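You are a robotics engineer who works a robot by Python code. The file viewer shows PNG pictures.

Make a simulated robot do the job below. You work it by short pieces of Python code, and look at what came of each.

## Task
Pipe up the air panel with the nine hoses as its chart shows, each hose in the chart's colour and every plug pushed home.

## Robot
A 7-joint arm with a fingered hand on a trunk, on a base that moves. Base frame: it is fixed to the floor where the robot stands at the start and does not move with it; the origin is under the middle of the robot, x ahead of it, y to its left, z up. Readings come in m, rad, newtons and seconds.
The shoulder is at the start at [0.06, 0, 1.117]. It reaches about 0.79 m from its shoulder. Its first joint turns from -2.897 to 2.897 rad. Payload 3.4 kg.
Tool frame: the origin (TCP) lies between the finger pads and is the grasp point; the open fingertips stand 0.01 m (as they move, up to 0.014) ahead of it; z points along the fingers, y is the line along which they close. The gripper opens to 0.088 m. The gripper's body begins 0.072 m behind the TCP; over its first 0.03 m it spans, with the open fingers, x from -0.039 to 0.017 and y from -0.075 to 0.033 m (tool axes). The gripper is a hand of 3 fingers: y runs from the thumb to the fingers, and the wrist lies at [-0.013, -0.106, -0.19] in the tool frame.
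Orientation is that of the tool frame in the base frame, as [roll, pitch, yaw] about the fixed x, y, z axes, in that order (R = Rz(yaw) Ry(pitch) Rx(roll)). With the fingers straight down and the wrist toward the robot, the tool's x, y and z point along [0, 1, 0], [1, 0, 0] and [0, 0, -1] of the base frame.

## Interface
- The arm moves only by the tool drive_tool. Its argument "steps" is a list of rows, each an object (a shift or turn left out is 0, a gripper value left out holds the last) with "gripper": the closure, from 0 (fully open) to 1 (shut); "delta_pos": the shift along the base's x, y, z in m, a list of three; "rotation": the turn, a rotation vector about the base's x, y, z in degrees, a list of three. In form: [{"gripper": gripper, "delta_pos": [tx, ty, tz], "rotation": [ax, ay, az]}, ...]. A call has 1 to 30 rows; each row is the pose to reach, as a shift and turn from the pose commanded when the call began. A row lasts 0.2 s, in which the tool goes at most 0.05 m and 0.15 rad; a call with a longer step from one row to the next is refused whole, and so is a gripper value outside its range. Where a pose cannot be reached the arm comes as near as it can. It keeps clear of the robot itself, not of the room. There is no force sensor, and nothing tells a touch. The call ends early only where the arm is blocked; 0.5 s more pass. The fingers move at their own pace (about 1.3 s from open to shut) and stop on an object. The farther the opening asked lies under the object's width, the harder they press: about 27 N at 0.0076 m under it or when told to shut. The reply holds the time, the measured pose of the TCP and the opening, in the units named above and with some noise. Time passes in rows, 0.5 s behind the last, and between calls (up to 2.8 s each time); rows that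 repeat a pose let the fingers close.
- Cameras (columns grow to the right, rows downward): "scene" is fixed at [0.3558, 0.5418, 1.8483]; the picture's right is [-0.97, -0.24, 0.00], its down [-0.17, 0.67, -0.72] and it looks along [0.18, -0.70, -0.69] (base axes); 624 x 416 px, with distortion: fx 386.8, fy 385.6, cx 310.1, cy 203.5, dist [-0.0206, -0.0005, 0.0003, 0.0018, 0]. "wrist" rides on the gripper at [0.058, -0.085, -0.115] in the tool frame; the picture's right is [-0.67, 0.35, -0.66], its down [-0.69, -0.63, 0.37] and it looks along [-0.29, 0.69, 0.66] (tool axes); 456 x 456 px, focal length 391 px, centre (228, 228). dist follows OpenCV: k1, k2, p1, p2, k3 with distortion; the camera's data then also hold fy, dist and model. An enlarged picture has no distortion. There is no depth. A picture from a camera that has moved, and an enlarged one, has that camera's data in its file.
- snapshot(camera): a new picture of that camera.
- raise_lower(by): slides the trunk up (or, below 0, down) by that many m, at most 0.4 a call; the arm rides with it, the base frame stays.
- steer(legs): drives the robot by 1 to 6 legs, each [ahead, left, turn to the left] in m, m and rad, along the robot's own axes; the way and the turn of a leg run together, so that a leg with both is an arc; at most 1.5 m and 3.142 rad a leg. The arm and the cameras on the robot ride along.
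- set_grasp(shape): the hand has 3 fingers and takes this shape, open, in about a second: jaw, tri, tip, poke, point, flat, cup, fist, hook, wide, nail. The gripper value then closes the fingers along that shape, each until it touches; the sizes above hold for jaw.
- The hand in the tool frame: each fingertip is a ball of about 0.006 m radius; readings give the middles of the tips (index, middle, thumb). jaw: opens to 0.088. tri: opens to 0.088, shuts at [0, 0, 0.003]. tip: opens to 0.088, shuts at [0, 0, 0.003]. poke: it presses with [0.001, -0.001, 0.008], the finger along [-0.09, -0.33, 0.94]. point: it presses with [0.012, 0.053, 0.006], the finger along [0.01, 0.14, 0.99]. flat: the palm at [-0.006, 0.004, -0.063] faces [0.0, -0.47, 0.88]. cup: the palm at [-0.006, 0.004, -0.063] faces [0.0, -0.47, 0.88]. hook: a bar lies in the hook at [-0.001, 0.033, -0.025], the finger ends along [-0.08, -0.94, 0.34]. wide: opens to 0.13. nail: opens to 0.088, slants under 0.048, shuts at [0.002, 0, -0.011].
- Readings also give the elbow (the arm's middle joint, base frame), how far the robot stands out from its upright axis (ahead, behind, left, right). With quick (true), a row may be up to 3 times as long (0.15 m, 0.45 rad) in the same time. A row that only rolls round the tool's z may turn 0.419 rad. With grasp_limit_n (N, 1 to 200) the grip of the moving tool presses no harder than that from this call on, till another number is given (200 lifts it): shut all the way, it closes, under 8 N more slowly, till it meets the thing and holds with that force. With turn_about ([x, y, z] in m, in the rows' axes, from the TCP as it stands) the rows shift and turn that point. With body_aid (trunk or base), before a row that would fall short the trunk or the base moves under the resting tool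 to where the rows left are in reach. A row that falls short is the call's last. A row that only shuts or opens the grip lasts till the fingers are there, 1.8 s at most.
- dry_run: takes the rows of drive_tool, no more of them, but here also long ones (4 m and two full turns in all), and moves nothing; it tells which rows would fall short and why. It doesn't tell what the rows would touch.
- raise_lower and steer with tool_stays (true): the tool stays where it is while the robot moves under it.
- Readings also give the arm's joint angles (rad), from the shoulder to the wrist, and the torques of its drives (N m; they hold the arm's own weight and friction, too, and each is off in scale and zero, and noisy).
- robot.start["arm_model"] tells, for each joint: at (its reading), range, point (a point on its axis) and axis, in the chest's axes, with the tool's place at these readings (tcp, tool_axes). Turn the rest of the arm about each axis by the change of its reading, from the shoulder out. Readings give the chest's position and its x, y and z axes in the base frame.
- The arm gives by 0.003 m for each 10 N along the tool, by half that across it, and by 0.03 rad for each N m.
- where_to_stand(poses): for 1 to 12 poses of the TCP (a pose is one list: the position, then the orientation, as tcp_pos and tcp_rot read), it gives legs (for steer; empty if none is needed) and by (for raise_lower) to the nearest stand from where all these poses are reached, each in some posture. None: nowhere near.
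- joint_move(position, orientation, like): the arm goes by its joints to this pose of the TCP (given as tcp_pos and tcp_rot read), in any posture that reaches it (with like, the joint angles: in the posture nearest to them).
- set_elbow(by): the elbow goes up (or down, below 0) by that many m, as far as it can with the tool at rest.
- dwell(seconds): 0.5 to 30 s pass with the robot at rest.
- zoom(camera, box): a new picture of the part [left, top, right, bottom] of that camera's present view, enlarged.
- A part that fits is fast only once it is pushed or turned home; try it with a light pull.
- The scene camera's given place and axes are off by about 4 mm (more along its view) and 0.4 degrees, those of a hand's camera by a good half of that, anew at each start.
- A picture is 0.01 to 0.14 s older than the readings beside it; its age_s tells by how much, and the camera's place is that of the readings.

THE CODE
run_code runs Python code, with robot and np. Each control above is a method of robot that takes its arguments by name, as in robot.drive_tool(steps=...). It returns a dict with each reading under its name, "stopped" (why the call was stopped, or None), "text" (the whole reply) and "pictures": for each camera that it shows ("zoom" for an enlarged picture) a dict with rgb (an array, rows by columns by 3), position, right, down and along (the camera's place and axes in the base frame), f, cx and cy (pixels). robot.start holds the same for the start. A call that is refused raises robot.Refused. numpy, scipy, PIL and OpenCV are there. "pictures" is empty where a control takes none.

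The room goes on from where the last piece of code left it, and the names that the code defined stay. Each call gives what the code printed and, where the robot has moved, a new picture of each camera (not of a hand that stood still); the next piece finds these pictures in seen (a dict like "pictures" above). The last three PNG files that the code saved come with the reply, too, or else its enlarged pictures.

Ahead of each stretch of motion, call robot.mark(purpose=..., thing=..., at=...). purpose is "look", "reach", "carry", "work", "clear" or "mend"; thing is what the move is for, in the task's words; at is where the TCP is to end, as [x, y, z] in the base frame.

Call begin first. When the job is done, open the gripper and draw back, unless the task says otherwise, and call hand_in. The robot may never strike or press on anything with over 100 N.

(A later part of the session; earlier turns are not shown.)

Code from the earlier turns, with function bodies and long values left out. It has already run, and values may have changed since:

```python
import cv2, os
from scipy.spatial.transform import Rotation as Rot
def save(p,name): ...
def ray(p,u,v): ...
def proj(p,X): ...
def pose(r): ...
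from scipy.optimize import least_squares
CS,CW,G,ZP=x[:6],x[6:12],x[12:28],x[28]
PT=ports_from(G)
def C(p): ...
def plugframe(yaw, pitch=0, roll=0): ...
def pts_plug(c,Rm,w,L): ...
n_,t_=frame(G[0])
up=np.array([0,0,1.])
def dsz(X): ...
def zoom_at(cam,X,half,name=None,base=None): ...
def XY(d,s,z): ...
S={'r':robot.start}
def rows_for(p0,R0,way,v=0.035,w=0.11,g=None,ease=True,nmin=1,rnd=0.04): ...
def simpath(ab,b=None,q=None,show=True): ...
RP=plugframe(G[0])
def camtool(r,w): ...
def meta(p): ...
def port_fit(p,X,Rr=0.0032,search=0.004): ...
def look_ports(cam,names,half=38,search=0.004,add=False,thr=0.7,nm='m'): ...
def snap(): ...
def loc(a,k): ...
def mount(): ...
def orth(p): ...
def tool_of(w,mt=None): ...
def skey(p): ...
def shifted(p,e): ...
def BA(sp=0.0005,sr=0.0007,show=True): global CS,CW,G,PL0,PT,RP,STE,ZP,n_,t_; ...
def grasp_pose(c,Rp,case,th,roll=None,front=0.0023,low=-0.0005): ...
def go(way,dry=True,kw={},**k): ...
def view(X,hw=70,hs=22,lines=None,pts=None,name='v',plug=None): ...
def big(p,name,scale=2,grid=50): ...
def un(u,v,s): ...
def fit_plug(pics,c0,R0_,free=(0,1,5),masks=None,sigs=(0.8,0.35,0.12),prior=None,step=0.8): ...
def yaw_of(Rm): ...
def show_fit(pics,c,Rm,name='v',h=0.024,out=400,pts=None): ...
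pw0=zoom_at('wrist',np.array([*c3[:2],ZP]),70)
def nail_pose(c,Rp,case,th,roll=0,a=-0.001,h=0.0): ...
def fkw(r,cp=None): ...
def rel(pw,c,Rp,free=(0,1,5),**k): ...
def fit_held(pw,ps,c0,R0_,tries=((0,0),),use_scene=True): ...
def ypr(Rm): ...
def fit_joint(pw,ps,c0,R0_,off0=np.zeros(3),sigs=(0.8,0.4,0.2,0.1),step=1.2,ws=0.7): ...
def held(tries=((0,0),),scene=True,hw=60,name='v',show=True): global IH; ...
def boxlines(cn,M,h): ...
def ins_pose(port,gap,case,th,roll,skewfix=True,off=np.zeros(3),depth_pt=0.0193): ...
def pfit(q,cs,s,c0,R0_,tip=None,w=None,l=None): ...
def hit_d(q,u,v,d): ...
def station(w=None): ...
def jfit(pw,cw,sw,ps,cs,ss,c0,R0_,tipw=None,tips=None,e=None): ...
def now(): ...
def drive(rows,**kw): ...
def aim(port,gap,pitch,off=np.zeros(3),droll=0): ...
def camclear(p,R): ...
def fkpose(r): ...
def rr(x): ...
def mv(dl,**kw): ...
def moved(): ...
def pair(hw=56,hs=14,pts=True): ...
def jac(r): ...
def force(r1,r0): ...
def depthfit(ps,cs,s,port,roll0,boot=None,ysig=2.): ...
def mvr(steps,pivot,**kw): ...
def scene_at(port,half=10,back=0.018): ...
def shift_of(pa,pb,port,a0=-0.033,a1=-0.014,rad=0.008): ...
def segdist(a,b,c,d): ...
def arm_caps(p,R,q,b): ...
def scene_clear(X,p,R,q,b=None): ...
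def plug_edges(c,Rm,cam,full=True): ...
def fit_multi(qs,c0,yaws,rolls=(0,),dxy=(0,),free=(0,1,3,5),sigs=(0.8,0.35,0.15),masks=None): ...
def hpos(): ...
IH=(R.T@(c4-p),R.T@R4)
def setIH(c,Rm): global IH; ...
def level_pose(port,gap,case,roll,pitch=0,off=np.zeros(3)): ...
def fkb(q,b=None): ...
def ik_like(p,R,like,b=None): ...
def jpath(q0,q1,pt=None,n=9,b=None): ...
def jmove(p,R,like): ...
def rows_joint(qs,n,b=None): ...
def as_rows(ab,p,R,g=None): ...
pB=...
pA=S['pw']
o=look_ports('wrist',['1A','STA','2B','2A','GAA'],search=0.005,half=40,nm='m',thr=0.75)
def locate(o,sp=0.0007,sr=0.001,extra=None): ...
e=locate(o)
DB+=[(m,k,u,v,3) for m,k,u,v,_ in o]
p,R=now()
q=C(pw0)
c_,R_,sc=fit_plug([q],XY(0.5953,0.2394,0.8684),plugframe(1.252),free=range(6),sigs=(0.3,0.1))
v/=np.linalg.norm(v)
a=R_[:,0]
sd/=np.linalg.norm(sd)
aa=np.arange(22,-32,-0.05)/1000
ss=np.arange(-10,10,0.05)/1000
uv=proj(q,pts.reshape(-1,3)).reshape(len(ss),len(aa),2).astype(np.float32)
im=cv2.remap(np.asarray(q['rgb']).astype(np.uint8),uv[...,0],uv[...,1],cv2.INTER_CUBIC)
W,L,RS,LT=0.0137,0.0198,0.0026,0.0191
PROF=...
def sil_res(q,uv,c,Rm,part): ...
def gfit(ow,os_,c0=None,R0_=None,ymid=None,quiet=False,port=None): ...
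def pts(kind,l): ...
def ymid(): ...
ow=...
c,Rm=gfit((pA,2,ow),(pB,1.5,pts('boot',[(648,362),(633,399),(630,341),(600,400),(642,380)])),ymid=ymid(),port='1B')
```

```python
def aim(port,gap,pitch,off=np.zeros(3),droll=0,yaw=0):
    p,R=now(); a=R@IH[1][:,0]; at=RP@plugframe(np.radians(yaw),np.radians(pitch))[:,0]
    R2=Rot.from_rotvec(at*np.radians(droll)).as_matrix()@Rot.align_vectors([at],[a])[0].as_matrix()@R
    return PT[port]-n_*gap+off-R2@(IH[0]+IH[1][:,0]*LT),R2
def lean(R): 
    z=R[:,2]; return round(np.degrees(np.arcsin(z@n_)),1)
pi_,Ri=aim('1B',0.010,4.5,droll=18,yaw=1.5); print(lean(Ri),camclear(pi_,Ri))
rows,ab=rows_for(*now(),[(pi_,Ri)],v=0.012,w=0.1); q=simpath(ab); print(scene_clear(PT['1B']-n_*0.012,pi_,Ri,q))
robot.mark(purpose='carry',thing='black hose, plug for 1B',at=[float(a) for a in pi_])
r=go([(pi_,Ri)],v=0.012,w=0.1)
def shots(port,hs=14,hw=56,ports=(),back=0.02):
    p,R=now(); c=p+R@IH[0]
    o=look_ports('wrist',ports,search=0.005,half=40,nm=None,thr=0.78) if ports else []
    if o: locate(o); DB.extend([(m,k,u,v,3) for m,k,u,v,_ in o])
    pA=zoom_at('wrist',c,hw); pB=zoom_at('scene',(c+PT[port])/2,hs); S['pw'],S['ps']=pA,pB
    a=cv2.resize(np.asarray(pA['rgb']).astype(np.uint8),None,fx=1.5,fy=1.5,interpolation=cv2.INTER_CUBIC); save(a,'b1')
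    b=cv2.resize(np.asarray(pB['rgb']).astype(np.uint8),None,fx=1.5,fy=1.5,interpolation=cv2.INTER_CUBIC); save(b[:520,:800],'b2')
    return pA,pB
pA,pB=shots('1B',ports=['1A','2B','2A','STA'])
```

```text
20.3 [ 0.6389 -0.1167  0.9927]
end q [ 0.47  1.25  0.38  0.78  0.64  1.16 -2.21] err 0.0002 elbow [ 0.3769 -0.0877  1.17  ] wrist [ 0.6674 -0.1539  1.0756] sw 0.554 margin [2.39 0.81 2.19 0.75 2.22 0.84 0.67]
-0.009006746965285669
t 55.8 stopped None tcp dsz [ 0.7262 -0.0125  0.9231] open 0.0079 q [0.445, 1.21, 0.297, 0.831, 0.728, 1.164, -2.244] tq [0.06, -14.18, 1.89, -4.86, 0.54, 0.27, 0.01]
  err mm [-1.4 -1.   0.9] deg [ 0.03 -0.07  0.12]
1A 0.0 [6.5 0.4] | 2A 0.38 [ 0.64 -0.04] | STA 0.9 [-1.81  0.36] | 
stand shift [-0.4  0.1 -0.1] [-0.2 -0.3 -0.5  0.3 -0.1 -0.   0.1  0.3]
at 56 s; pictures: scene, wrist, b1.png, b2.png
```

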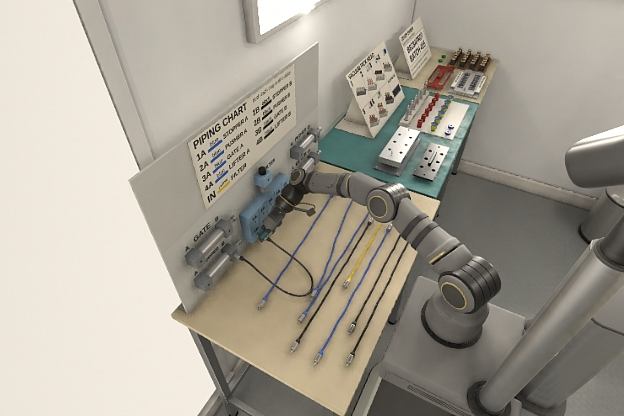

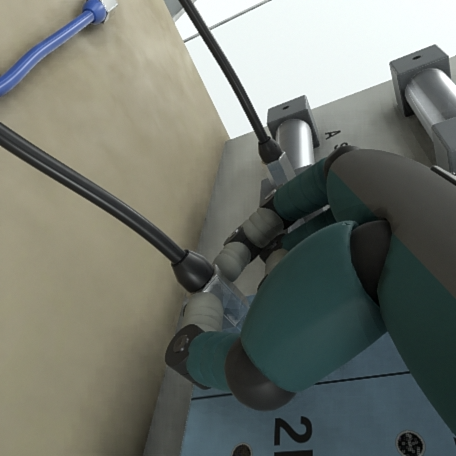

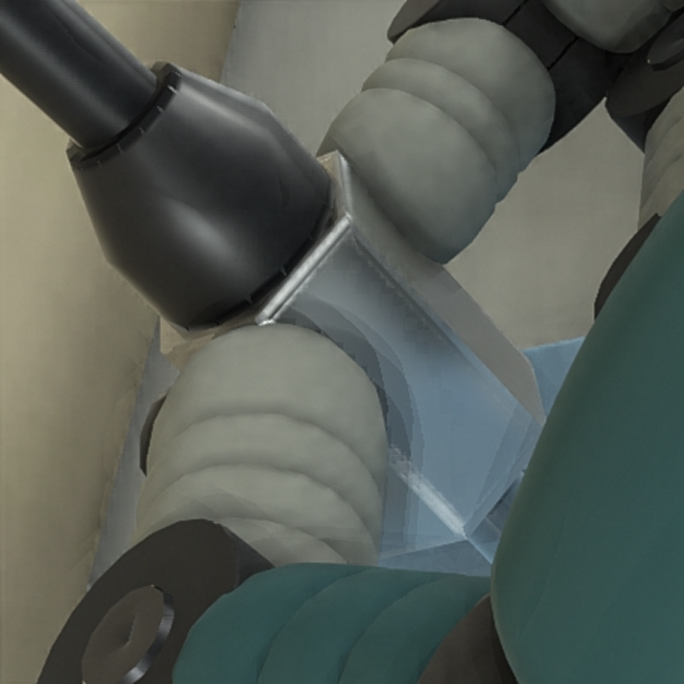

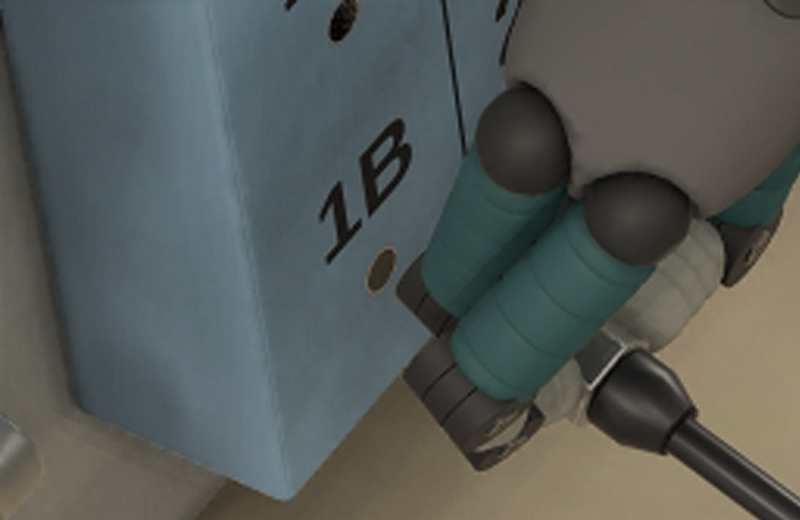

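```python
ow=[('b',2,262,323),('b',1,351,218),('b',0,338,151),('b',3,160,350),('f',2,467,538),('f',1,541,425),('f',0,524,355)]+pts('boot',[(68,150),(85,205),(105,256),(160,317),(165,62),(215,82),(262,103),(315,156)])
os_=[('b',1,623,345),('b',0,588,385),('b',5,584,426)]+pts('boot',[(697,407),(665,453),(672,372),(620,442)])
c,Rm=gfit((pA,1.5,ow),(pB,1.5,os_),ymid=ymid(),port='1B'); print(S['r']['fingertips'])
show_fit([C(shifted(pA,S['e'])),C(pB)],c,Rm,out=400,h=0.03,pts=[c-Rm[:,0]*0.022,c+Rm[:,0]*LT])
```

```text
res [-0.6  0.2 -0.4 -0.1 -1.  -0.8  1.4  0.6 -1.1 -2.   2.4  2.9 -0.4  0.4 -0.3  0.6  0.4  2.1 -0.3  0.3  0.   1.2 -0.1 -0.3  0.7  2.3 -3.2  0.3 -0.2  1.  -1.4
  0.1 -0.2  0.7  0.5 -0.2  0.5]
plug [ 0.724  -0.0157  0.9306] ypr [-3.5 11.9 40.7] | in hand [-0.8 -1.4 -8.5] tilt 8.0 skew 2.7
tip - port [-11.   -2.1   3.1] scene off [ 0.3  0.4 -0.1]
[[0.0039, 0.0094, -0.0099], [-0.0073, -0.0021, -0.0502], [0.0036, -0.0132, -0.0099]]
at 56 s; pictures: v.png
```

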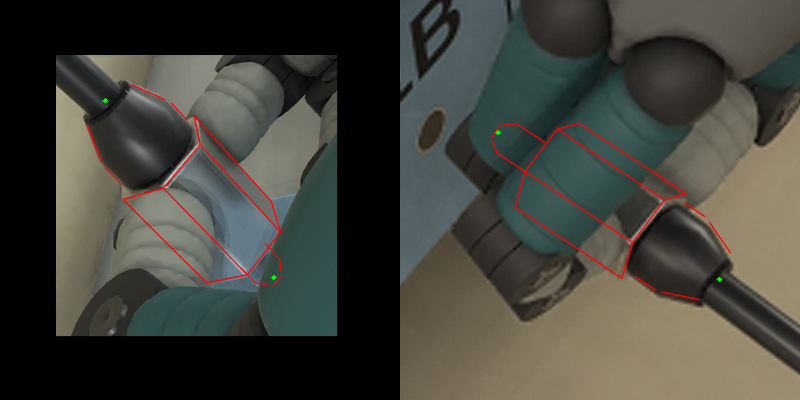

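```python
FREE=S['r']
pi_,Ri=aim('1B',-0.002,11.5,yaw=-0.5); print(lean(Ri))
robot.mark(purpose='work',thing='black hose, plug into 1B',at=[float(a) for a in pi_+n_*0.007])
p,R=now(); ab=[(pi_-n_*g,Ri) for g in (0.008,0.0045,0.002,0.0)]
r=drive(as_rows(ab,p,R,g=1.0),grasp_limit_n=27); moved(); print('force',force(r,FREE),'err',dsz(now()[0]-pi_)*1000,dsz(pose(r)[0]-pi_)*1000)
pA,pB=shots('1B',ports=['2B','2A','STA'])
```

```text
19.3
t 57.4 stopped None tcp dsz [ 0.7395 -0.0107  0.919 ] open 0.0072 q [0.38, 1.375, 0.274, 0.515, 0.686, 1.304, -2.164] tq [-0.28, -15.06, 1.25, -5.19, 0.54, 0.03, 0.01]
moved fk [12.3  1.7 -3.3] tcp [13.3  1.8 -4.1]
force [ 1.2 -0.2 -0.2] err [-0.164  -0.1223  0.0032] [ 0.3775  0.5394 -0.8388]
2B 0.56 [0.69 1.09] | 2A 0.85 [-0.96  0.7 ] | STA 0.9 [-1.31  0.71] | 
stand shift [-0.2  0.8 -0.6] [-0.3 -0.3  0.1  0.2 -0.   1.1 -0.9 -0.   0.1  0.1]
at 57 s; pictures: scene, wrist, b1.png, b2.png
```

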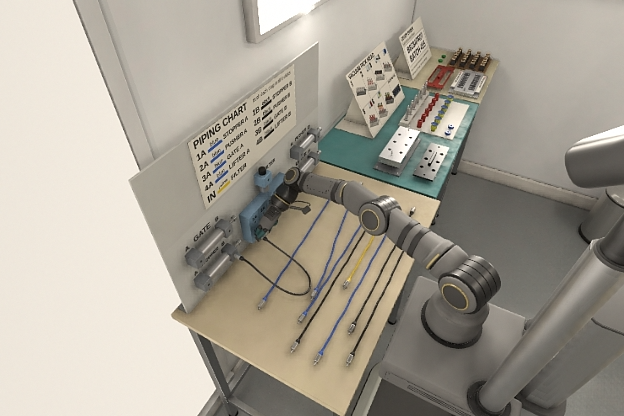

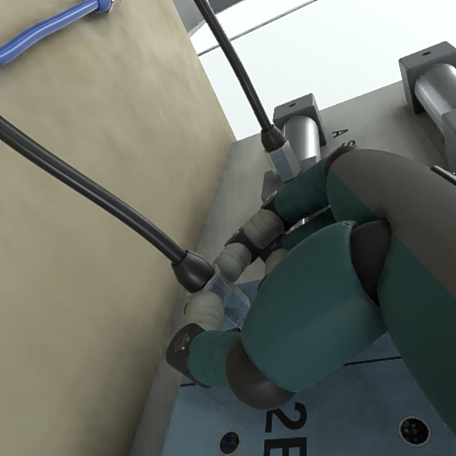

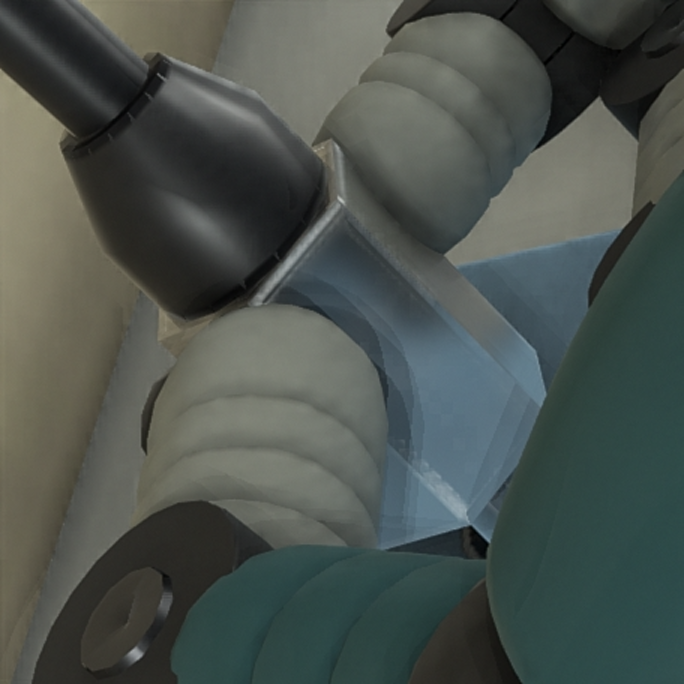

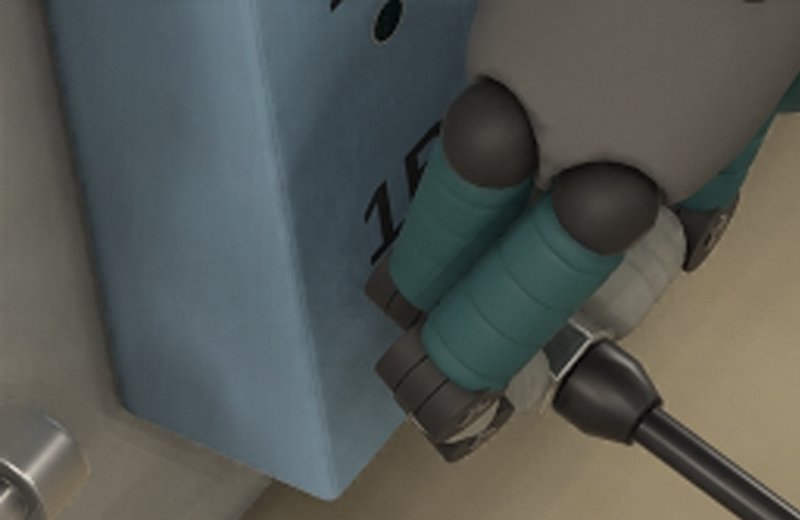

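```python
p,R=now(); c=p+R@IH[0]; a=R@IH[1][:,0]
def seq(steps):
    """steps: (d,s,z mm of the plug's middle, roll deg about the plug)"""
    p,R=now(); c=p+R@IH[0]; a=R@IH[1][:,0]; ab=[]
    for d,s,z,ro in steps:
        R2=Rot.from_rotvec(a*np.radians(ro)).as_matrix()@R; ab.append((c+XY(d,s,z)/1000-R2@IH[0],R2))
    return ab,as_rows(ab,p,R)
ab,rows=seq([(0.3,0,0.2,-5),(0.7,0,0.6,-12),(1.2,0,1.1,-19),(2,0,1.8,-25),(4.5,0,2.6,-25),(7.5,0,2.8,-25),(10.5,0,2.8,-25),(13,0,2.8,-25),(14.8,0,2.8,-25)])
simpath(ab); print(lean(ab[-1][1])); d=robot.dry_run(steps=rows)['text']; print(d)
if d.startswith('every'):
    r=drive(rows); print('force',force(r,FREE),'hand short by',dsz(ab[-1][0]-now()[0])*1000,dsz(ab[-1][0]-pose(r)[0])*1000)
    pA,pB=shots('1B',ports=['2B','2A','1A'])
```

```text
end q [ 0.23  1.17  0.14  0.73  0.41  1.01 -1.99] err 0.0002 elbow [ 0.3897 -0.0339  1.1878] wrist [ 0.6922 -0.0755  1.1211] sw 0.558 margin [2.49 0.76 2.31 0.58 2.22 0.78 0.84]
19.3
every row is in reach
fingertips at the last pose, as now bent (base frame): [[0.724, -0.193, 0.928], [0.718, -0.194, 0.97], [0.716, -0.212, 0.933]]
t 59.6 stopped None tcp dsz [ 0.7472 -0.0121  0.9209] open 0.006 q [0.201, 1.14, 0.084, 0.784, 0.483, 1.007, -2.018] tq [1.89, -18.82, 0.25, -10.23, 0.78, -3.76, -0.24]
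force [18.3 -4.4  0.6] hand short by [ 5.2189 -1.7019  0.6789] [ 6.4086 -2.175   0.5071]
2B 0.84 [ 0.6  -0.49] | 1A 0.49 [-1.72  1.21] | 
stand shift [ 0.2 -0.5  0.2] [ 0.   0.3  0.2 -0.8  0.3 -0.1 -0.1 -0.1]
at 60 s; pictures: scene, wrist, b1.png, b2.png
```

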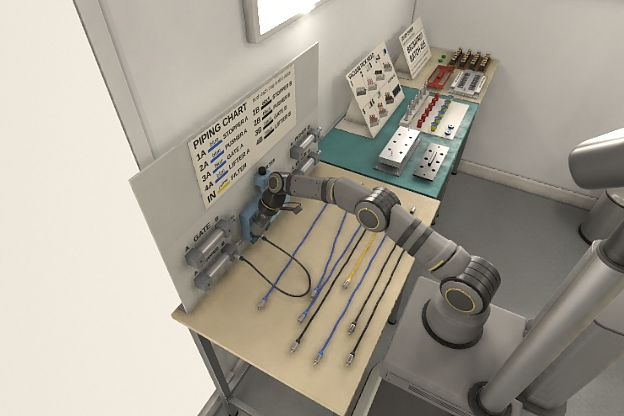

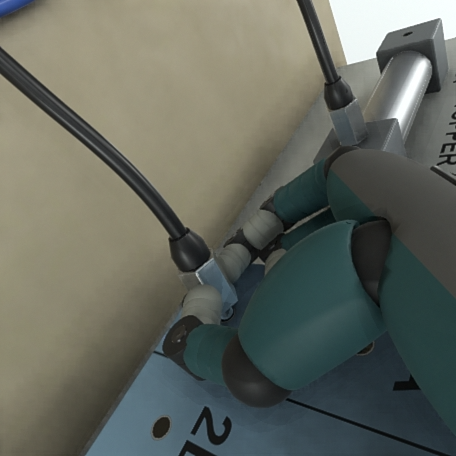

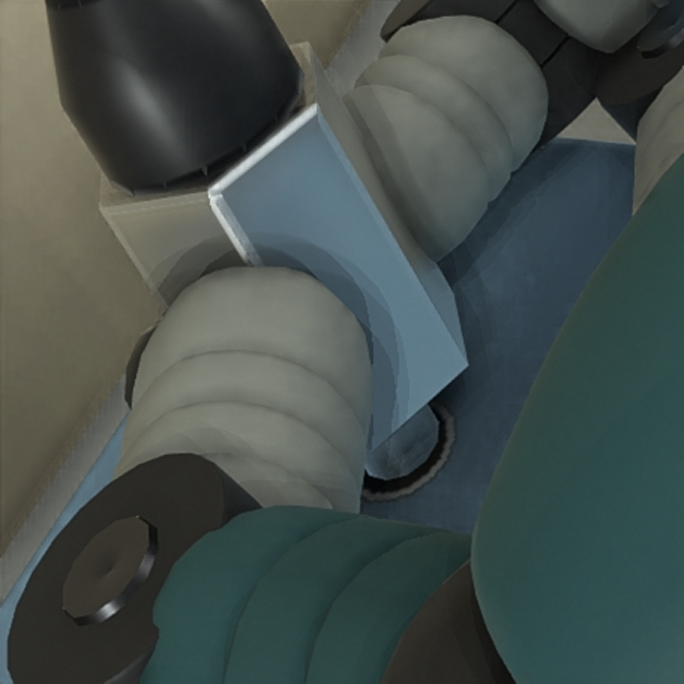

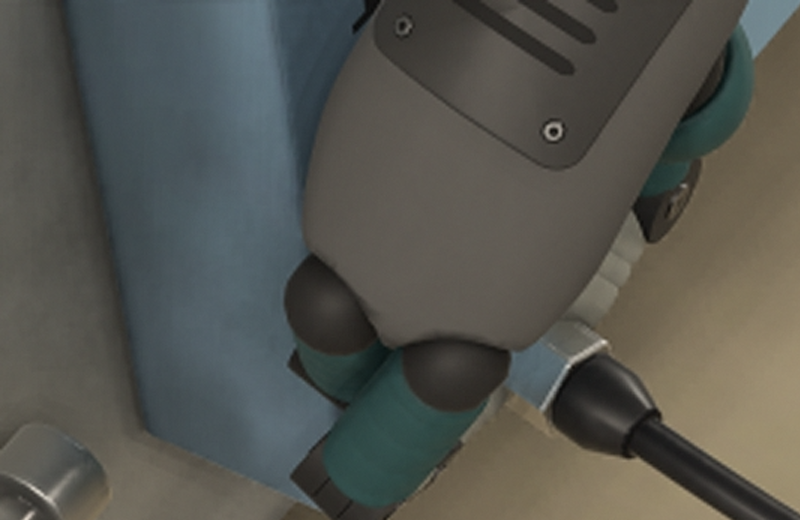

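```python
ow=[('b',2,212,193),('b',1,318,103),('b',0,308,42),('b',3,100,207),('f',1,468,366),('f',0,453,291)]+pts('boot',[(48,20),(60,100),(102,172),(285,40),(303,72)])
os_=[('b',1,567,363),('b',2,608,343),('b',0,542,406),('b',5,553,435)]+pts('boot',[(660,413),(628,458),(640,380),(585,450)])
p,R=now()
c,Rm=gfit((pA,1.5,ow),(pB,1.5,os_),c0=p+R@IH[0]-n_*0.005,R0_=RP@plugframe(0,0.05,0.35),port='1B'); print(S['r']['fingertips'],S['r']['opening'])
show_fit([C(shifted(pA,S['e'])),C(pB)],c,Rm,out=456,h=0.03,pts=[c-Rm[:,0]*0.022,PT['1B']])
p,R=now(); print(dsz(p+np.array(S['r']['fingertips'])@R.T-PT['1B'])*1000)
```

```text
res [-0.9 -0.7 -0.3  0.4  0.2 -0.2  0.1  0.9  0.1 -0.5 -0.4  1.1 -0.4  0.2  1.6 -0.2 -0.1  1.1 -0.1 -1.3 -1.3 -0.2  2.8 -0.9  0.9 -0.2  0.5 -0.4  0.8 -0.2 -0.1
  0.3 -0.3]
plug [ 0.7387 -0.0122  0.9294] ypr [-8.8  5.5 17.1] | in hand [  6.5  -1.7 -11.2] tilt 15.7 skew -4.6
tip - port [ 3.7 -0.5 -0.2] scene off [-0.1  0.1 -0.1]
[[0.0032, 0.0081, -0.0098], [-0.0073, -0.0021, -0.0502], [0.0045, -0.0119, -0.0122]] 0.006
[[-10.6627  11.6037  -4.1684]
 [-15.0798  10.2965  38.5543]
 [-14.4768  -7.3657   1.5818]]
at 60 s; pictures: v.png
```

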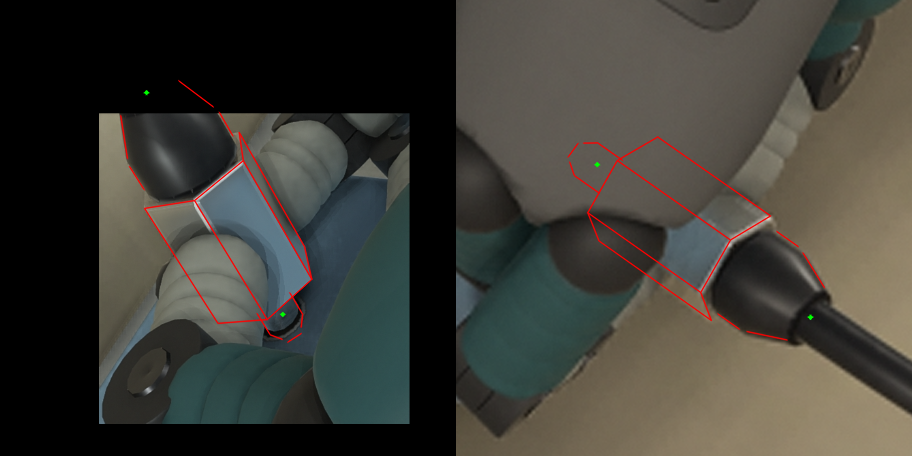

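```python
p,R=now(); yv=R[:,1]*-1; print(dsz(Rot.from_rotvec(yv*0.1).apply(R[:,2])),dsz(R[:,2]))
PIN=np.array([0.0035,-0.002,-0.0108])
robot.mark(purpose='mend',thing='black hose, plug into 1B',at=[float(a) for a in p])
r=mvr([(-2.5,-0.5,0.2,yv*2),(-4.5,-1.3,0.6,yv*5),(-5,-1.6,0.9,yv*7)],PIN); moved(); print('force',force(r,FREE),lean(now()[1]))
pA,pB=shots('1B',ports=['2B','2A'],hw=64)
```

```text
[ 0.4229 -0.2189 -0.8793] [ 0.3308 -0.2183 -0.9181]
t 61.1 stopped None tcp dsz [ 0.7478 -0.0137  0.9216] open 0.0057 q [0.253, 1.014, 0.15, 1.04, 0.531, 0.798, -2.183] tq [1.7, -16.61, -0.47, -6.55, -0.02, -1.01, -0.11]
moved fk [-1.  -1.3  1.9] tcp [ 0.6 -1.6  0.7]
force [ 4.  -4.2  0.6] 25.9
2B 0.83 [0.12 0.46] | 
stand shift [-0.2 -0.1 -0.3] [-0.2 -0.  -0.3 -0.1 -0.4 -0.   0.1 -0. ]
at 61 s; pictures: scene, wrist, b1.png, b2.png
```

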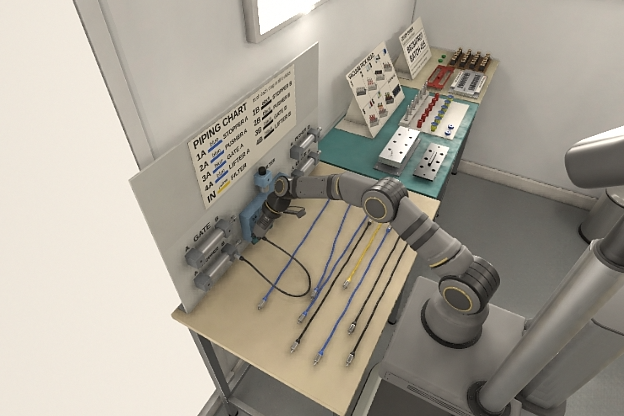

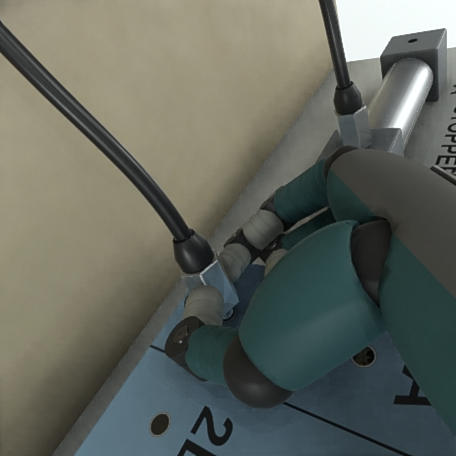

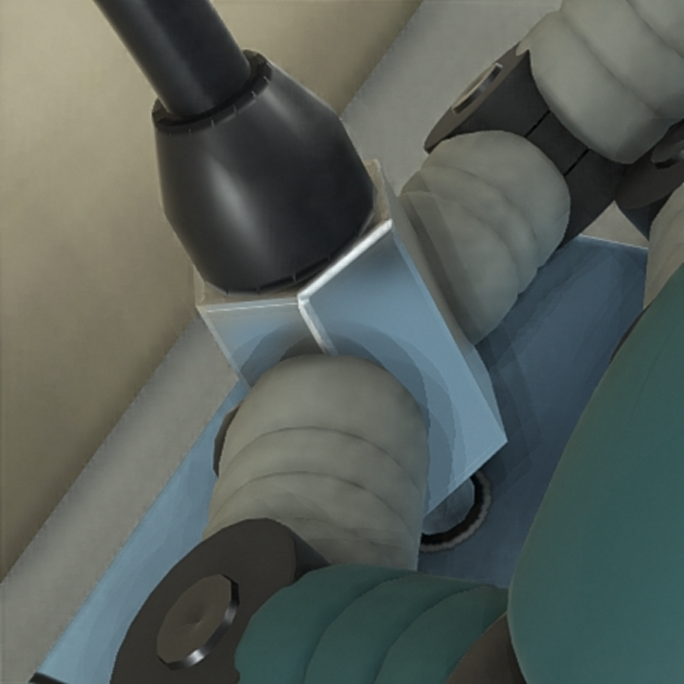

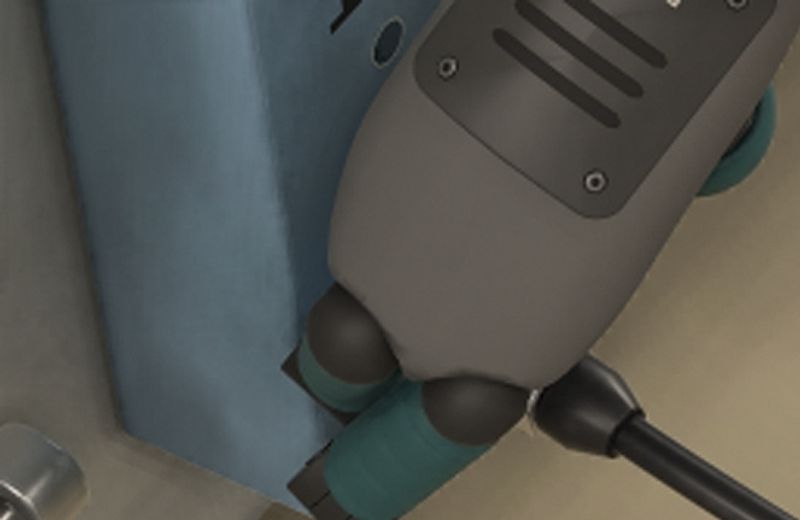

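```python
ow=[('b',2,300,298),('b',1,392,221),('b',0,377,159),('b',3,197,307),('f',1,507,440),('f',0,488,370)]+pts('boot',[(153,118),(165,215),(205,283),(262,54),(335,115),(368,175)])
os_=pts('boot',[(644,413),(614,459),(622,378),(570,451)])
c,Rm=gfit((pA,1.5,ow),(pB,1.5,os_),port='1B'); print(S['r']['fingertips'],S['r']['opening'])
show_fit([C(shifted(pA,S['e'])),C(pB)],c,Rm,out=400,h=0.03,pts=[c-Rm[:,0]*0.022,PT['1B']])
p,R=now(); print(dsz(p+np.array(S['r']['fingertips'])@R.T-PT['1B'])*1000, dsz(R[:,1]))
```

```text
res [-0.4  0.2 -0.4 -0.2 -0.2  0.   0.2  0.  -0.1 -0.5 -0.2  0.6 -0.   0.7  0.9  0.9 -0.5  0.1 -0.1  0.2 -0.   0.2  0.3  0.3  0.8 -0.5]
plug [ 0.738  -0.0125  0.9294] ypr [-6.6  7.2 16.2] | in hand [  5.7  -1.  -11. ] tilt 20.3 skew -2.1
tip - port [3.  0.2 0.2] scene off [ 0.   0.4 -0.3]
[[0.0025, 0.0081, -0.0102], [-0.0073, -0.0021, -0.0502], [0.0046, -0.0119, -0.0118]] 0.0057
[[-11.6742  10.7639  -3.1243]
 [-21.4335   9.8476  38.1552]
 [-16.2718  -8.3605   1.358 ]] [ 0.1011  0.9742 -0.2016]
at 61 s; pictures: v.png
```

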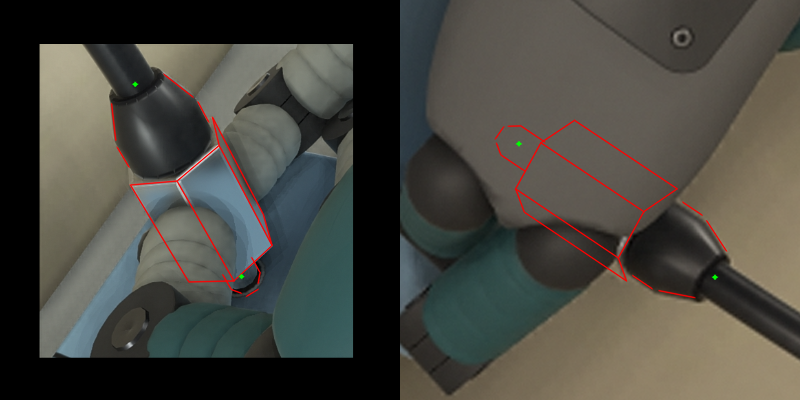

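```python
p,R=now(); piv=R.T@(PT['1B']+n_*0.001-p)
rv=up*7+t_*2.5
r=mvr([(0,0,0.5,rv*0.5),(0,0,1.3,rv),(0.5,0,1.4,rv)],piv); moved(); print('force',force(r,FREE),lean(now()[1]))
IH=(IH[0],IH[1])
pA,pB=shots('1B',ports=['2B','2A'],hw=64)
```

```text
t 62.0 stopped None tcp dsz [ 0.7484 -0.0152  0.9233] open 0.0052 q [0.253, 1.108, 0.15, 0.852, 0.485, 0.991, -2.213] tq [1.56, -18.54, 0.2, -8.84, 0.42, -1.4, -0.15]
moved fk [-0.6 -0.3  1.5] tcp [ 0.6 -1.6  1.7]
force [ 6.2 -4.   4.6] 24.9
2B 0.84 [-1.56  0.8 ] | 
stand shift [-0.5  1.2 -0.2] [ 0.2 -0.6 -0.3  1.9 -0.3  0.2  0.1  0.3]
at 62 s; pictures: scene, wrist, b1.png, b2.png
```

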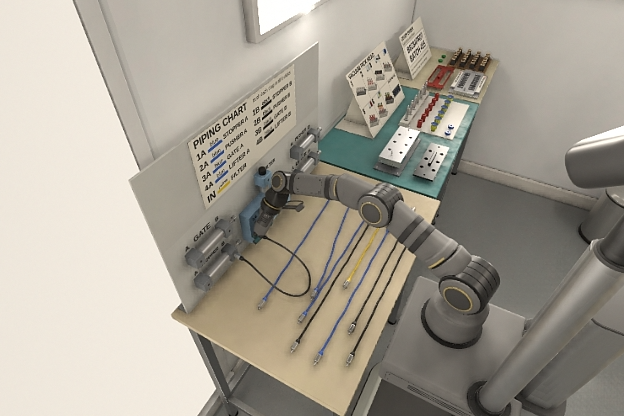

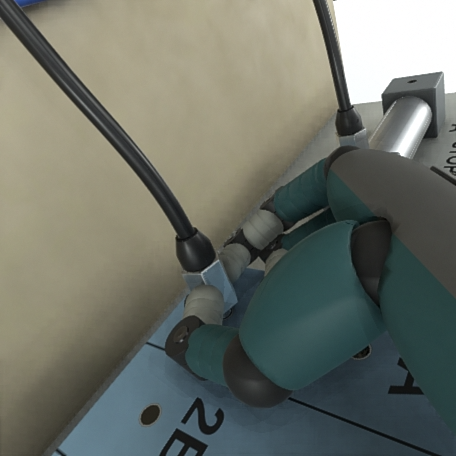

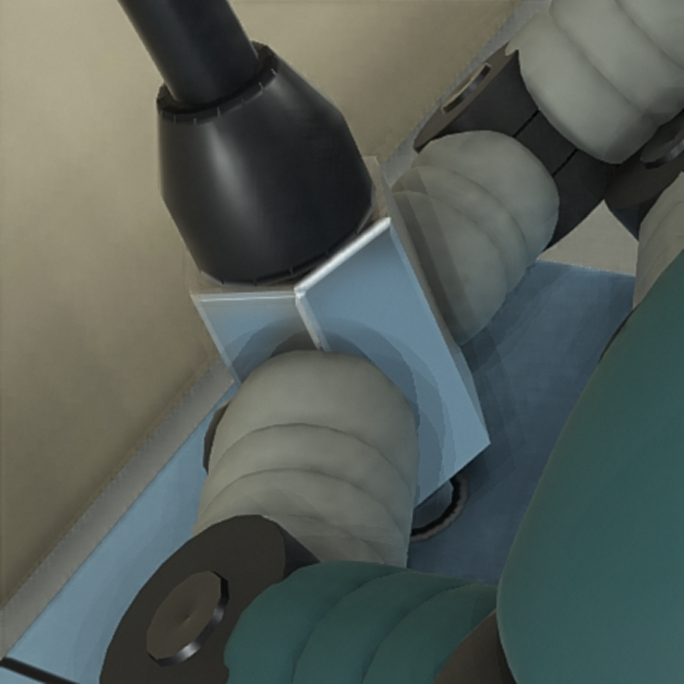

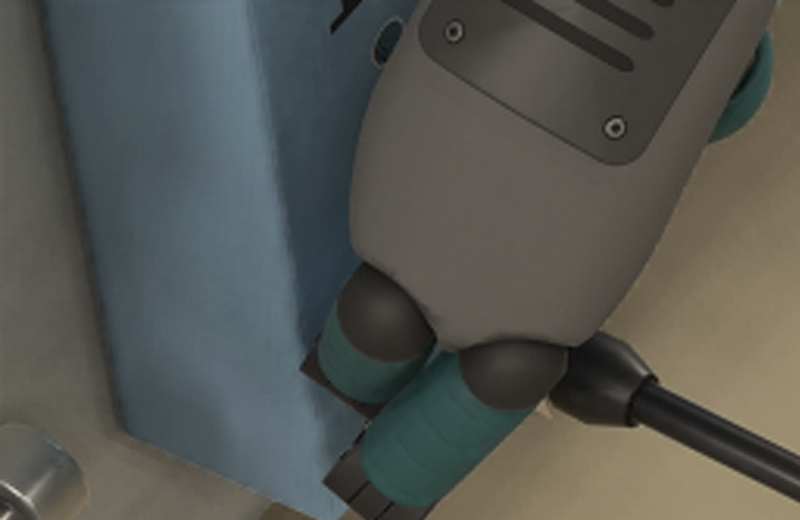

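```python
ow=[('b',2,296,290),('b',1,391,217),('b',0,375,155),('b',3,190,296),('f',1,490,442),('f',0,472,372)]+pts('boot',[(157,108),(162,200),(200,272),(265,43),(335,100),(366,168)])
os_=pts('boot',[(658,378),(630,425),(632,350),(590,422)])
c,Rm=gfit((pA,1.5,ow),(pB,1.5,os_),port='1B'); print(S['r']['fingertips'],S['r']['opening'])
q=C(shifted(pA,S['e'])); print([np.round(dsz(hit_d(q,*un(u,v,1.5),G[1])-PT['1B'])*1000,1) for u,v in [(468,490),(460,517),(440,533),(412,541)]])
p,R=now(); print(dsz(p+np.array(S['r']['fingertips'])@R.T-PT['1B'])*1000, dsz(R[:,1]))
```

```text
res [-0.   0.5 -0.4  0.1 -0.  -0.1  0.4 -0.6  0.3 -0.3 -0.3  0.4 -0.4  0.8  0.5 -0.2  1.1  0.   0.6  0.3 -1.  -0.6  0.2  0.4  0.4 -0.2]
plug [ 0.7383 -0.0145  0.9305] ypr [-1.3  2.  16.3] | in hand [  6.2  -1.2 -11.6] tilt 23.2 skew -3.4
tip - port [ 3.6 -0.3 -0.2] scene off [ 0.1  0.2 -0.1]
[[0.0025, 0.0081, -0.0102], [-0.0073, -0.0021, -0.0502], [0.0046, -0.0119, -0.0118]] 0.0052
[array([-0. ,  1.5,  3.1]), array([-0. , -0.8,  3.9]), array([-0. , -2.5,  3.3]), array([-0. , -3.8,  1.7])]
[[-11.8472   9.377   -2.4596]
 [-19.5004   7.2751  39.2188]
 [-13.8101 -10.169    2.1306]] [-0.0307  0.9791 -0.201 ]
at 62 s; pictures: none, as the robot has not moved
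```

```python
robot.mark(purpose='work',thing='black hose, plug into 1B',at=[float(a) for a in p+n_*0.0056])
r=mv([(1.6,-0.1,0),(3.3,-0.2,0),(5,-0.3,0)]); moved(); print('force',force(r,FREE))
pA,pB=shots('1B',ports=['2B','2A'],hw=64)
```

```text
t 63.0 stopped None tcp dsz [ 0.7499 -0.0147  0.9239] open 0.0054 q [0.248, 1.136, 0.147, 0.801, 0.48, 1.014, -2.201] tq [2.15, -18.8, 0.0, -9.8, 0.42, -2.65, -0.33]
moved fk [ 3.6 -0.4 -0.3] tcp [1.5 0.5 0.6]
force [12.4 -5.1  2.7]
2B 0.84 [ 0.25 -0.21] | 
stand shift [ 0.1 -0.2  0.1] [-0.   0.1  0.1 -0.3  0.1 -0.  -0.  -0. ]
at 63 s; pictures: scene, wrist, b1.png, b2.png
```

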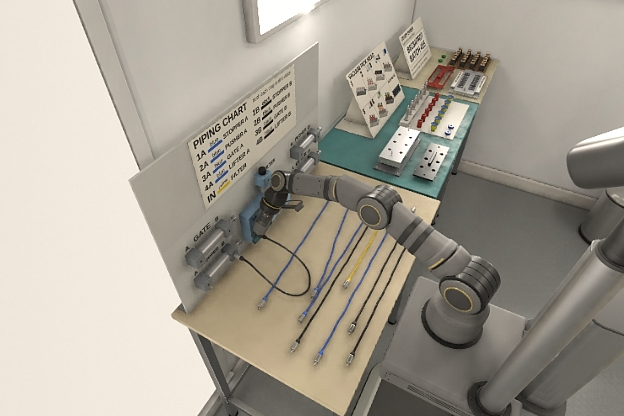

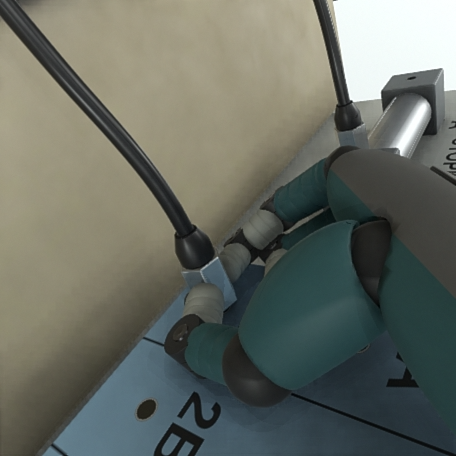

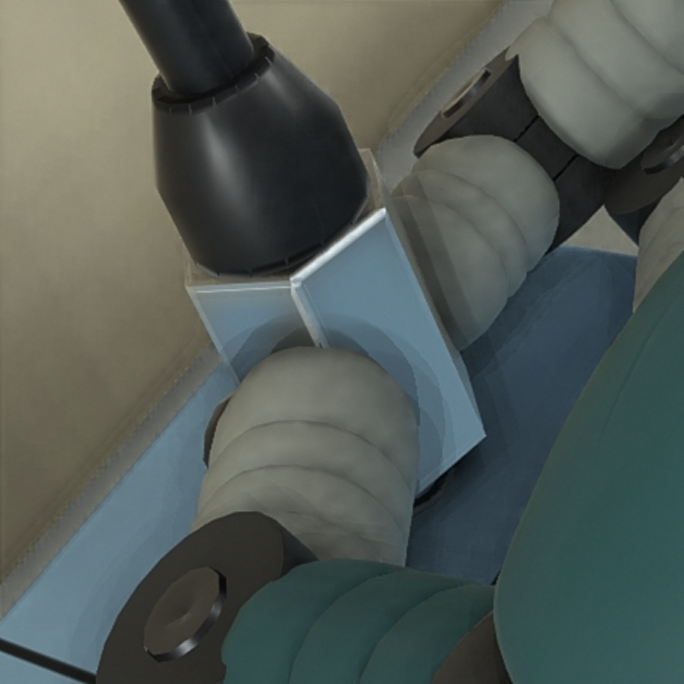

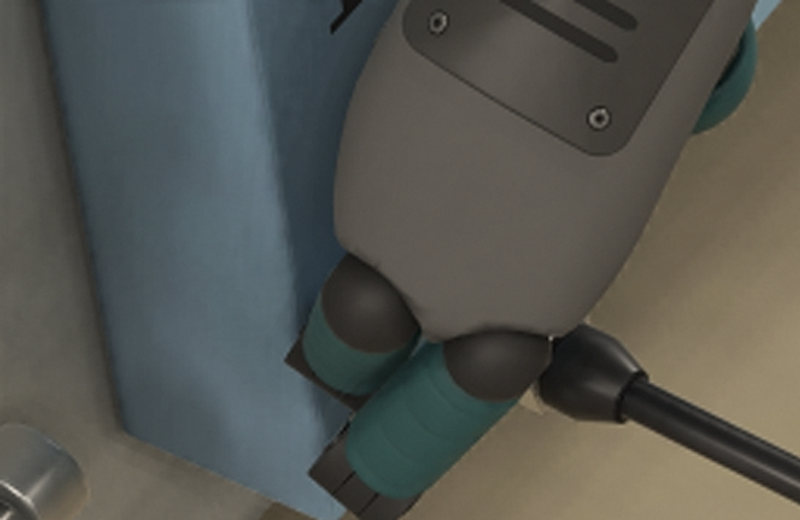

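```python
pa=scene_at('1B')
r=mv([(1.7,0.1,0),(3.4,0.3,0),(5,0.3,0),(6,0.3,0)]); moved(); print('force',force(r,FREE))
pb=scene_at('1B')
pA,pB=shots('1B',ports=['2B','2A'],hw=64)
```

```text
t 64.1 stopped None tcp dsz [ 0.7526 -0.0132  0.9228] open 0.0054 q [0.243, 1.169, 0.145, 0.744, 0.473, 1.038, -2.201] tq [1.47, -22.13, 1.64, -13.7, 1.57, -5.32, -0.31]
moved fk [ 3.9 -0.6 -1.2] tcp [ 2.7  1.5 -1.1]
force [26.2 -4.   4.4]
2B 0.83 [-0.2   1.13] | 
stand shift [-0.5  0.  -0.5] [-0.3 -0.2 -0.7  0.2 -0.7  0.   0.2  0. ]
at 64 s; pictures: scene, wrist, b1.png, b2.png
```

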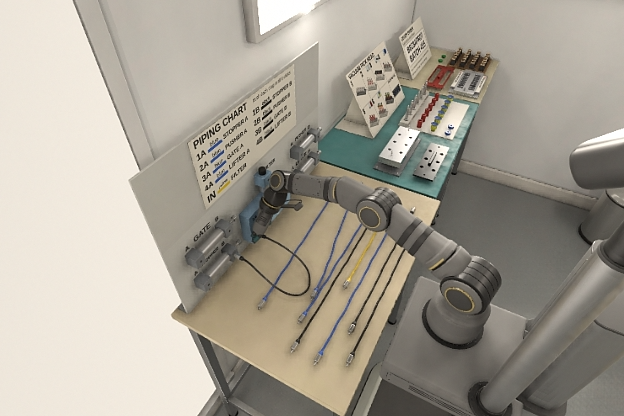

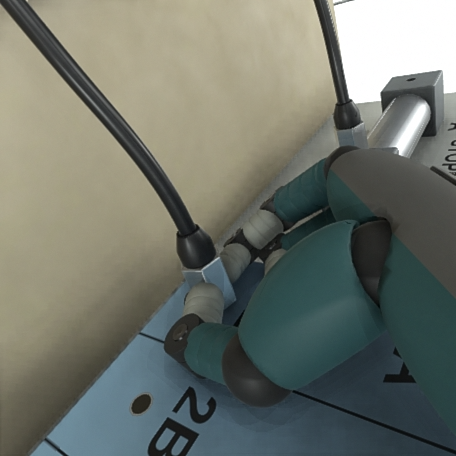

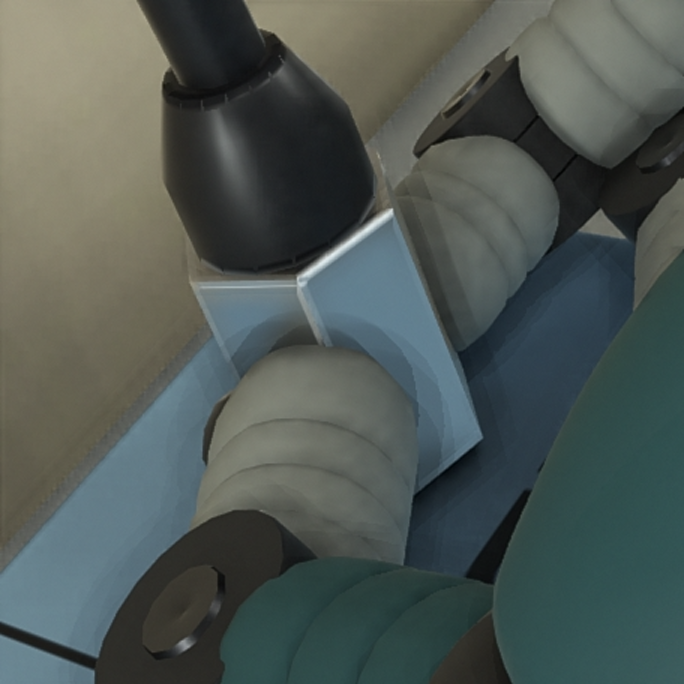

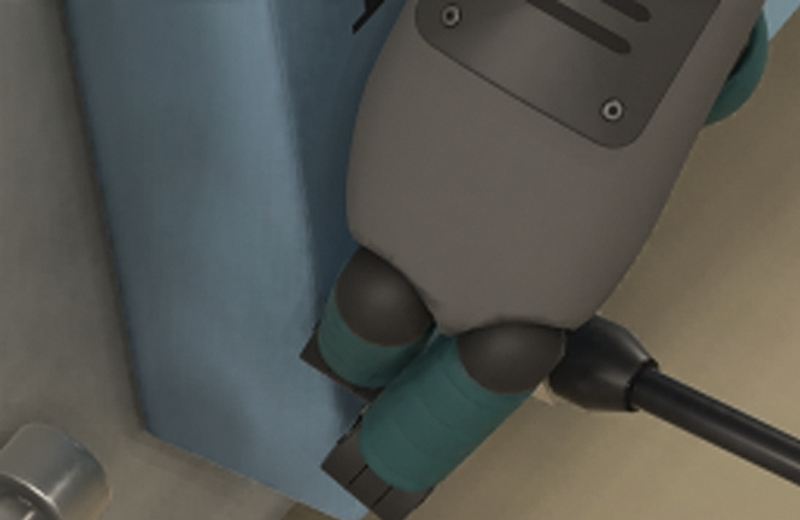

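```python
ow=[('b',2,298,280),('b',1,393,209),('b',0,379,150),('b',3,192,282),('f',1,483,438)]+pts('boot',[(163,92),(165,185),(200,260),(275,33),(345,100),(372,165)])
os_=pts('boot',[(657,367),(632,410),(632,340),(590,408)])
c,Rm=gfit((pA,1.5,ow),(pB,1.5,os_),port='1B'); print(S['r']['fingertips'],S['r']['opening'])
p,R=now(); print(dsz(p+np.array(S['r']['fingertips'])@R.T-PT['1B'])*1000)
print(shift_of(pa,pb,'1B',a0=-0.036,a1=-0.022,rad=0.006))
```

```text
res [-0.1 -0.1 -0.1  0.6 -0.9 -0.4 -0.2  0.1  0.4  0.3  0.2  0.9  0.9  0.   0.2  0.6  0.9 -0.  -1.7 -0.8 -0.2  0.5  0.1  0. ]
plug [ 0.7419 -0.0142  0.9315] ypr [-2.   1.1 16.3] | in hand [  6.8  -0.6 -11.5] tilt 24.6 skew -4.8
tip - port [ 7.3 -0.2  0.4] scene off [0.2 0.1 0. ]
[[0.0027, 0.0087, -0.0099], [-0.0085, -0.0026, -0.0494], [0.005, -0.0103, -0.0115]] 0.0054
[[ -7.9253   9.7094  -1.5276]
 [-14.1487   6.4731  40.4745]
 [ -9.8149  -8.9157   2.7604]]
(array([1.8, 1.2]), np.float64(0.991))
at 64 s; pictures: none, as the robot has not moved
```

```python
robot.mark(purpose='mend',thing='black hose, plug into 1B',at=[float(a) for a in p-n_*0.007])
r=mv([(-3,0,0),(-6.5,0.3,-0.3),(-9.5,0.6,-0.6)]); moved(); print('force',force(r,FREE))
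pc_=scene_at('1B'); print(shift_of(pb,pc_,'1B',a0=-0.036,a1=-0.022,rad=0.006))
```

```text
t 65.1 stopped None tcp dsz [ 0.7524 -0.0143  0.9238] open 0.005 q [0.253, 1.121, 0.154, 0.829, 0.482, 0.995, -2.213] tq [1.62, -16.21, -0.51, -5.77, 0.0, -0.29, 0.1]
moved fk [-4.   1.   1.9] tcp [-0.2 -1.1  1. ]
force [ 0.5 -3.8  1.3]
(array([-0.33,  0.21]), np.float64(0.992))
at 65 s; pictures: scene, wrist, 317_zoom.png
```

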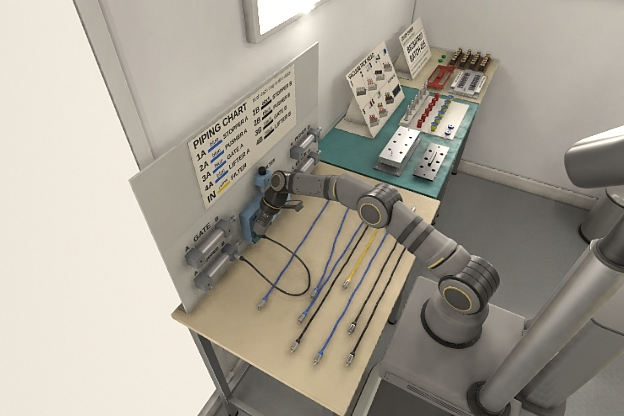

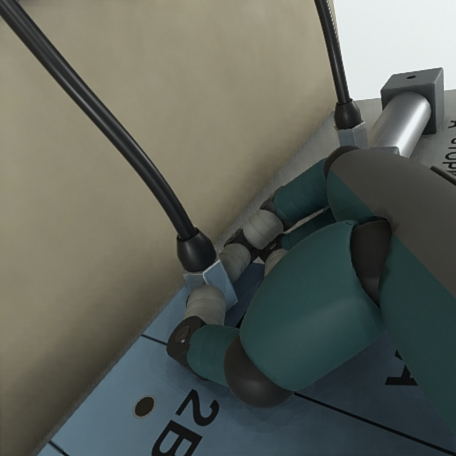

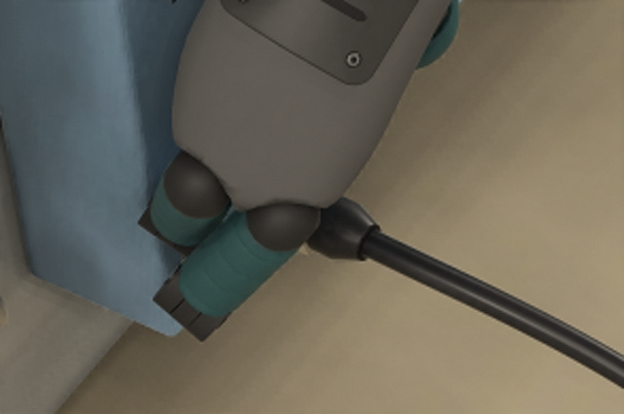

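```python
D=lambda d,s=0,z=0:(XY(d,s,z)/1000).tolist()
rows=[{'gripper':0.79},{'delta_pos':D(-3,0.5,-0.3),'gripper':0.79},{'delta_pos':D(-6,1,-0.5),'gripper':0.79},{'delta_pos':D(-6,1,-0.5),'gripper':0.79},{'delta_pos':D(-6,1,-0.5),'gripper':1.0}]
r=drive(rows); print('force',force(r,FREE),r['fingertips']); F0=r
pa=scene_at('1B')
r=mv([(2.5,0,0),(5,-0.2,0),(7.2,-0.4,0),(8.6,-0.5,0)]); moved(); print('force',force(r,FREE),force(r,F0))
pb=scene_at('1B'); print(shift_of(pc_,pb,'1B',a0=-0.036,a1=-0.024,rad=0.005))
IH=(IH[0]+now()[1].T@n_*0.006,IH[1])
pA,pB=shots('1B',ports=['2B','2A'],hw=64)
```

```text
t 68.4 stopped None tcp dsz [ 0.7447 -0.0153  0.9246] open 0.0075 q [0.262, 1.086, 0.157, 0.89, 0.487, 0.974, -2.222] tq [0.94, -14.41, 0.11, -5.04, 0.04, -0.26, -0.04]
force [ 1.6 -2.5 -1.5] [[0.0025, 0.0104, -0.0102], [-0.0075, -0.0029, -0.0461], [0.0019, -0.0122, -0.0116]]
t 69.6 stopped None tcp dsz [ 0.748  -0.0151  0.9249] open 0.0075 q [0.253, 1.127, 0.152, 0.815, 0.476, 1.009, -2.203] tq [0.49, -15.92, 0.38, -8.3, 0.44, -2.41, -0.32]
moved fk [ 5.1 -0.4 -0.6] tcp [3.2 0.2 0.3]
force [13.2 -2.7 -2. ] [11.5 -0.2 -0.5]
(array([0.13, 1.78]), np.float64(0.983))
2B 0.83 [-0.2  -0.54] | 
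stand shift [0.2 0.2 0.3] [ 0.2  0.   0.4  0.2  0.4  0.  -0.1  0. ]
at 70 s; pictures: scene, wrist, b1.png, b2.png
```

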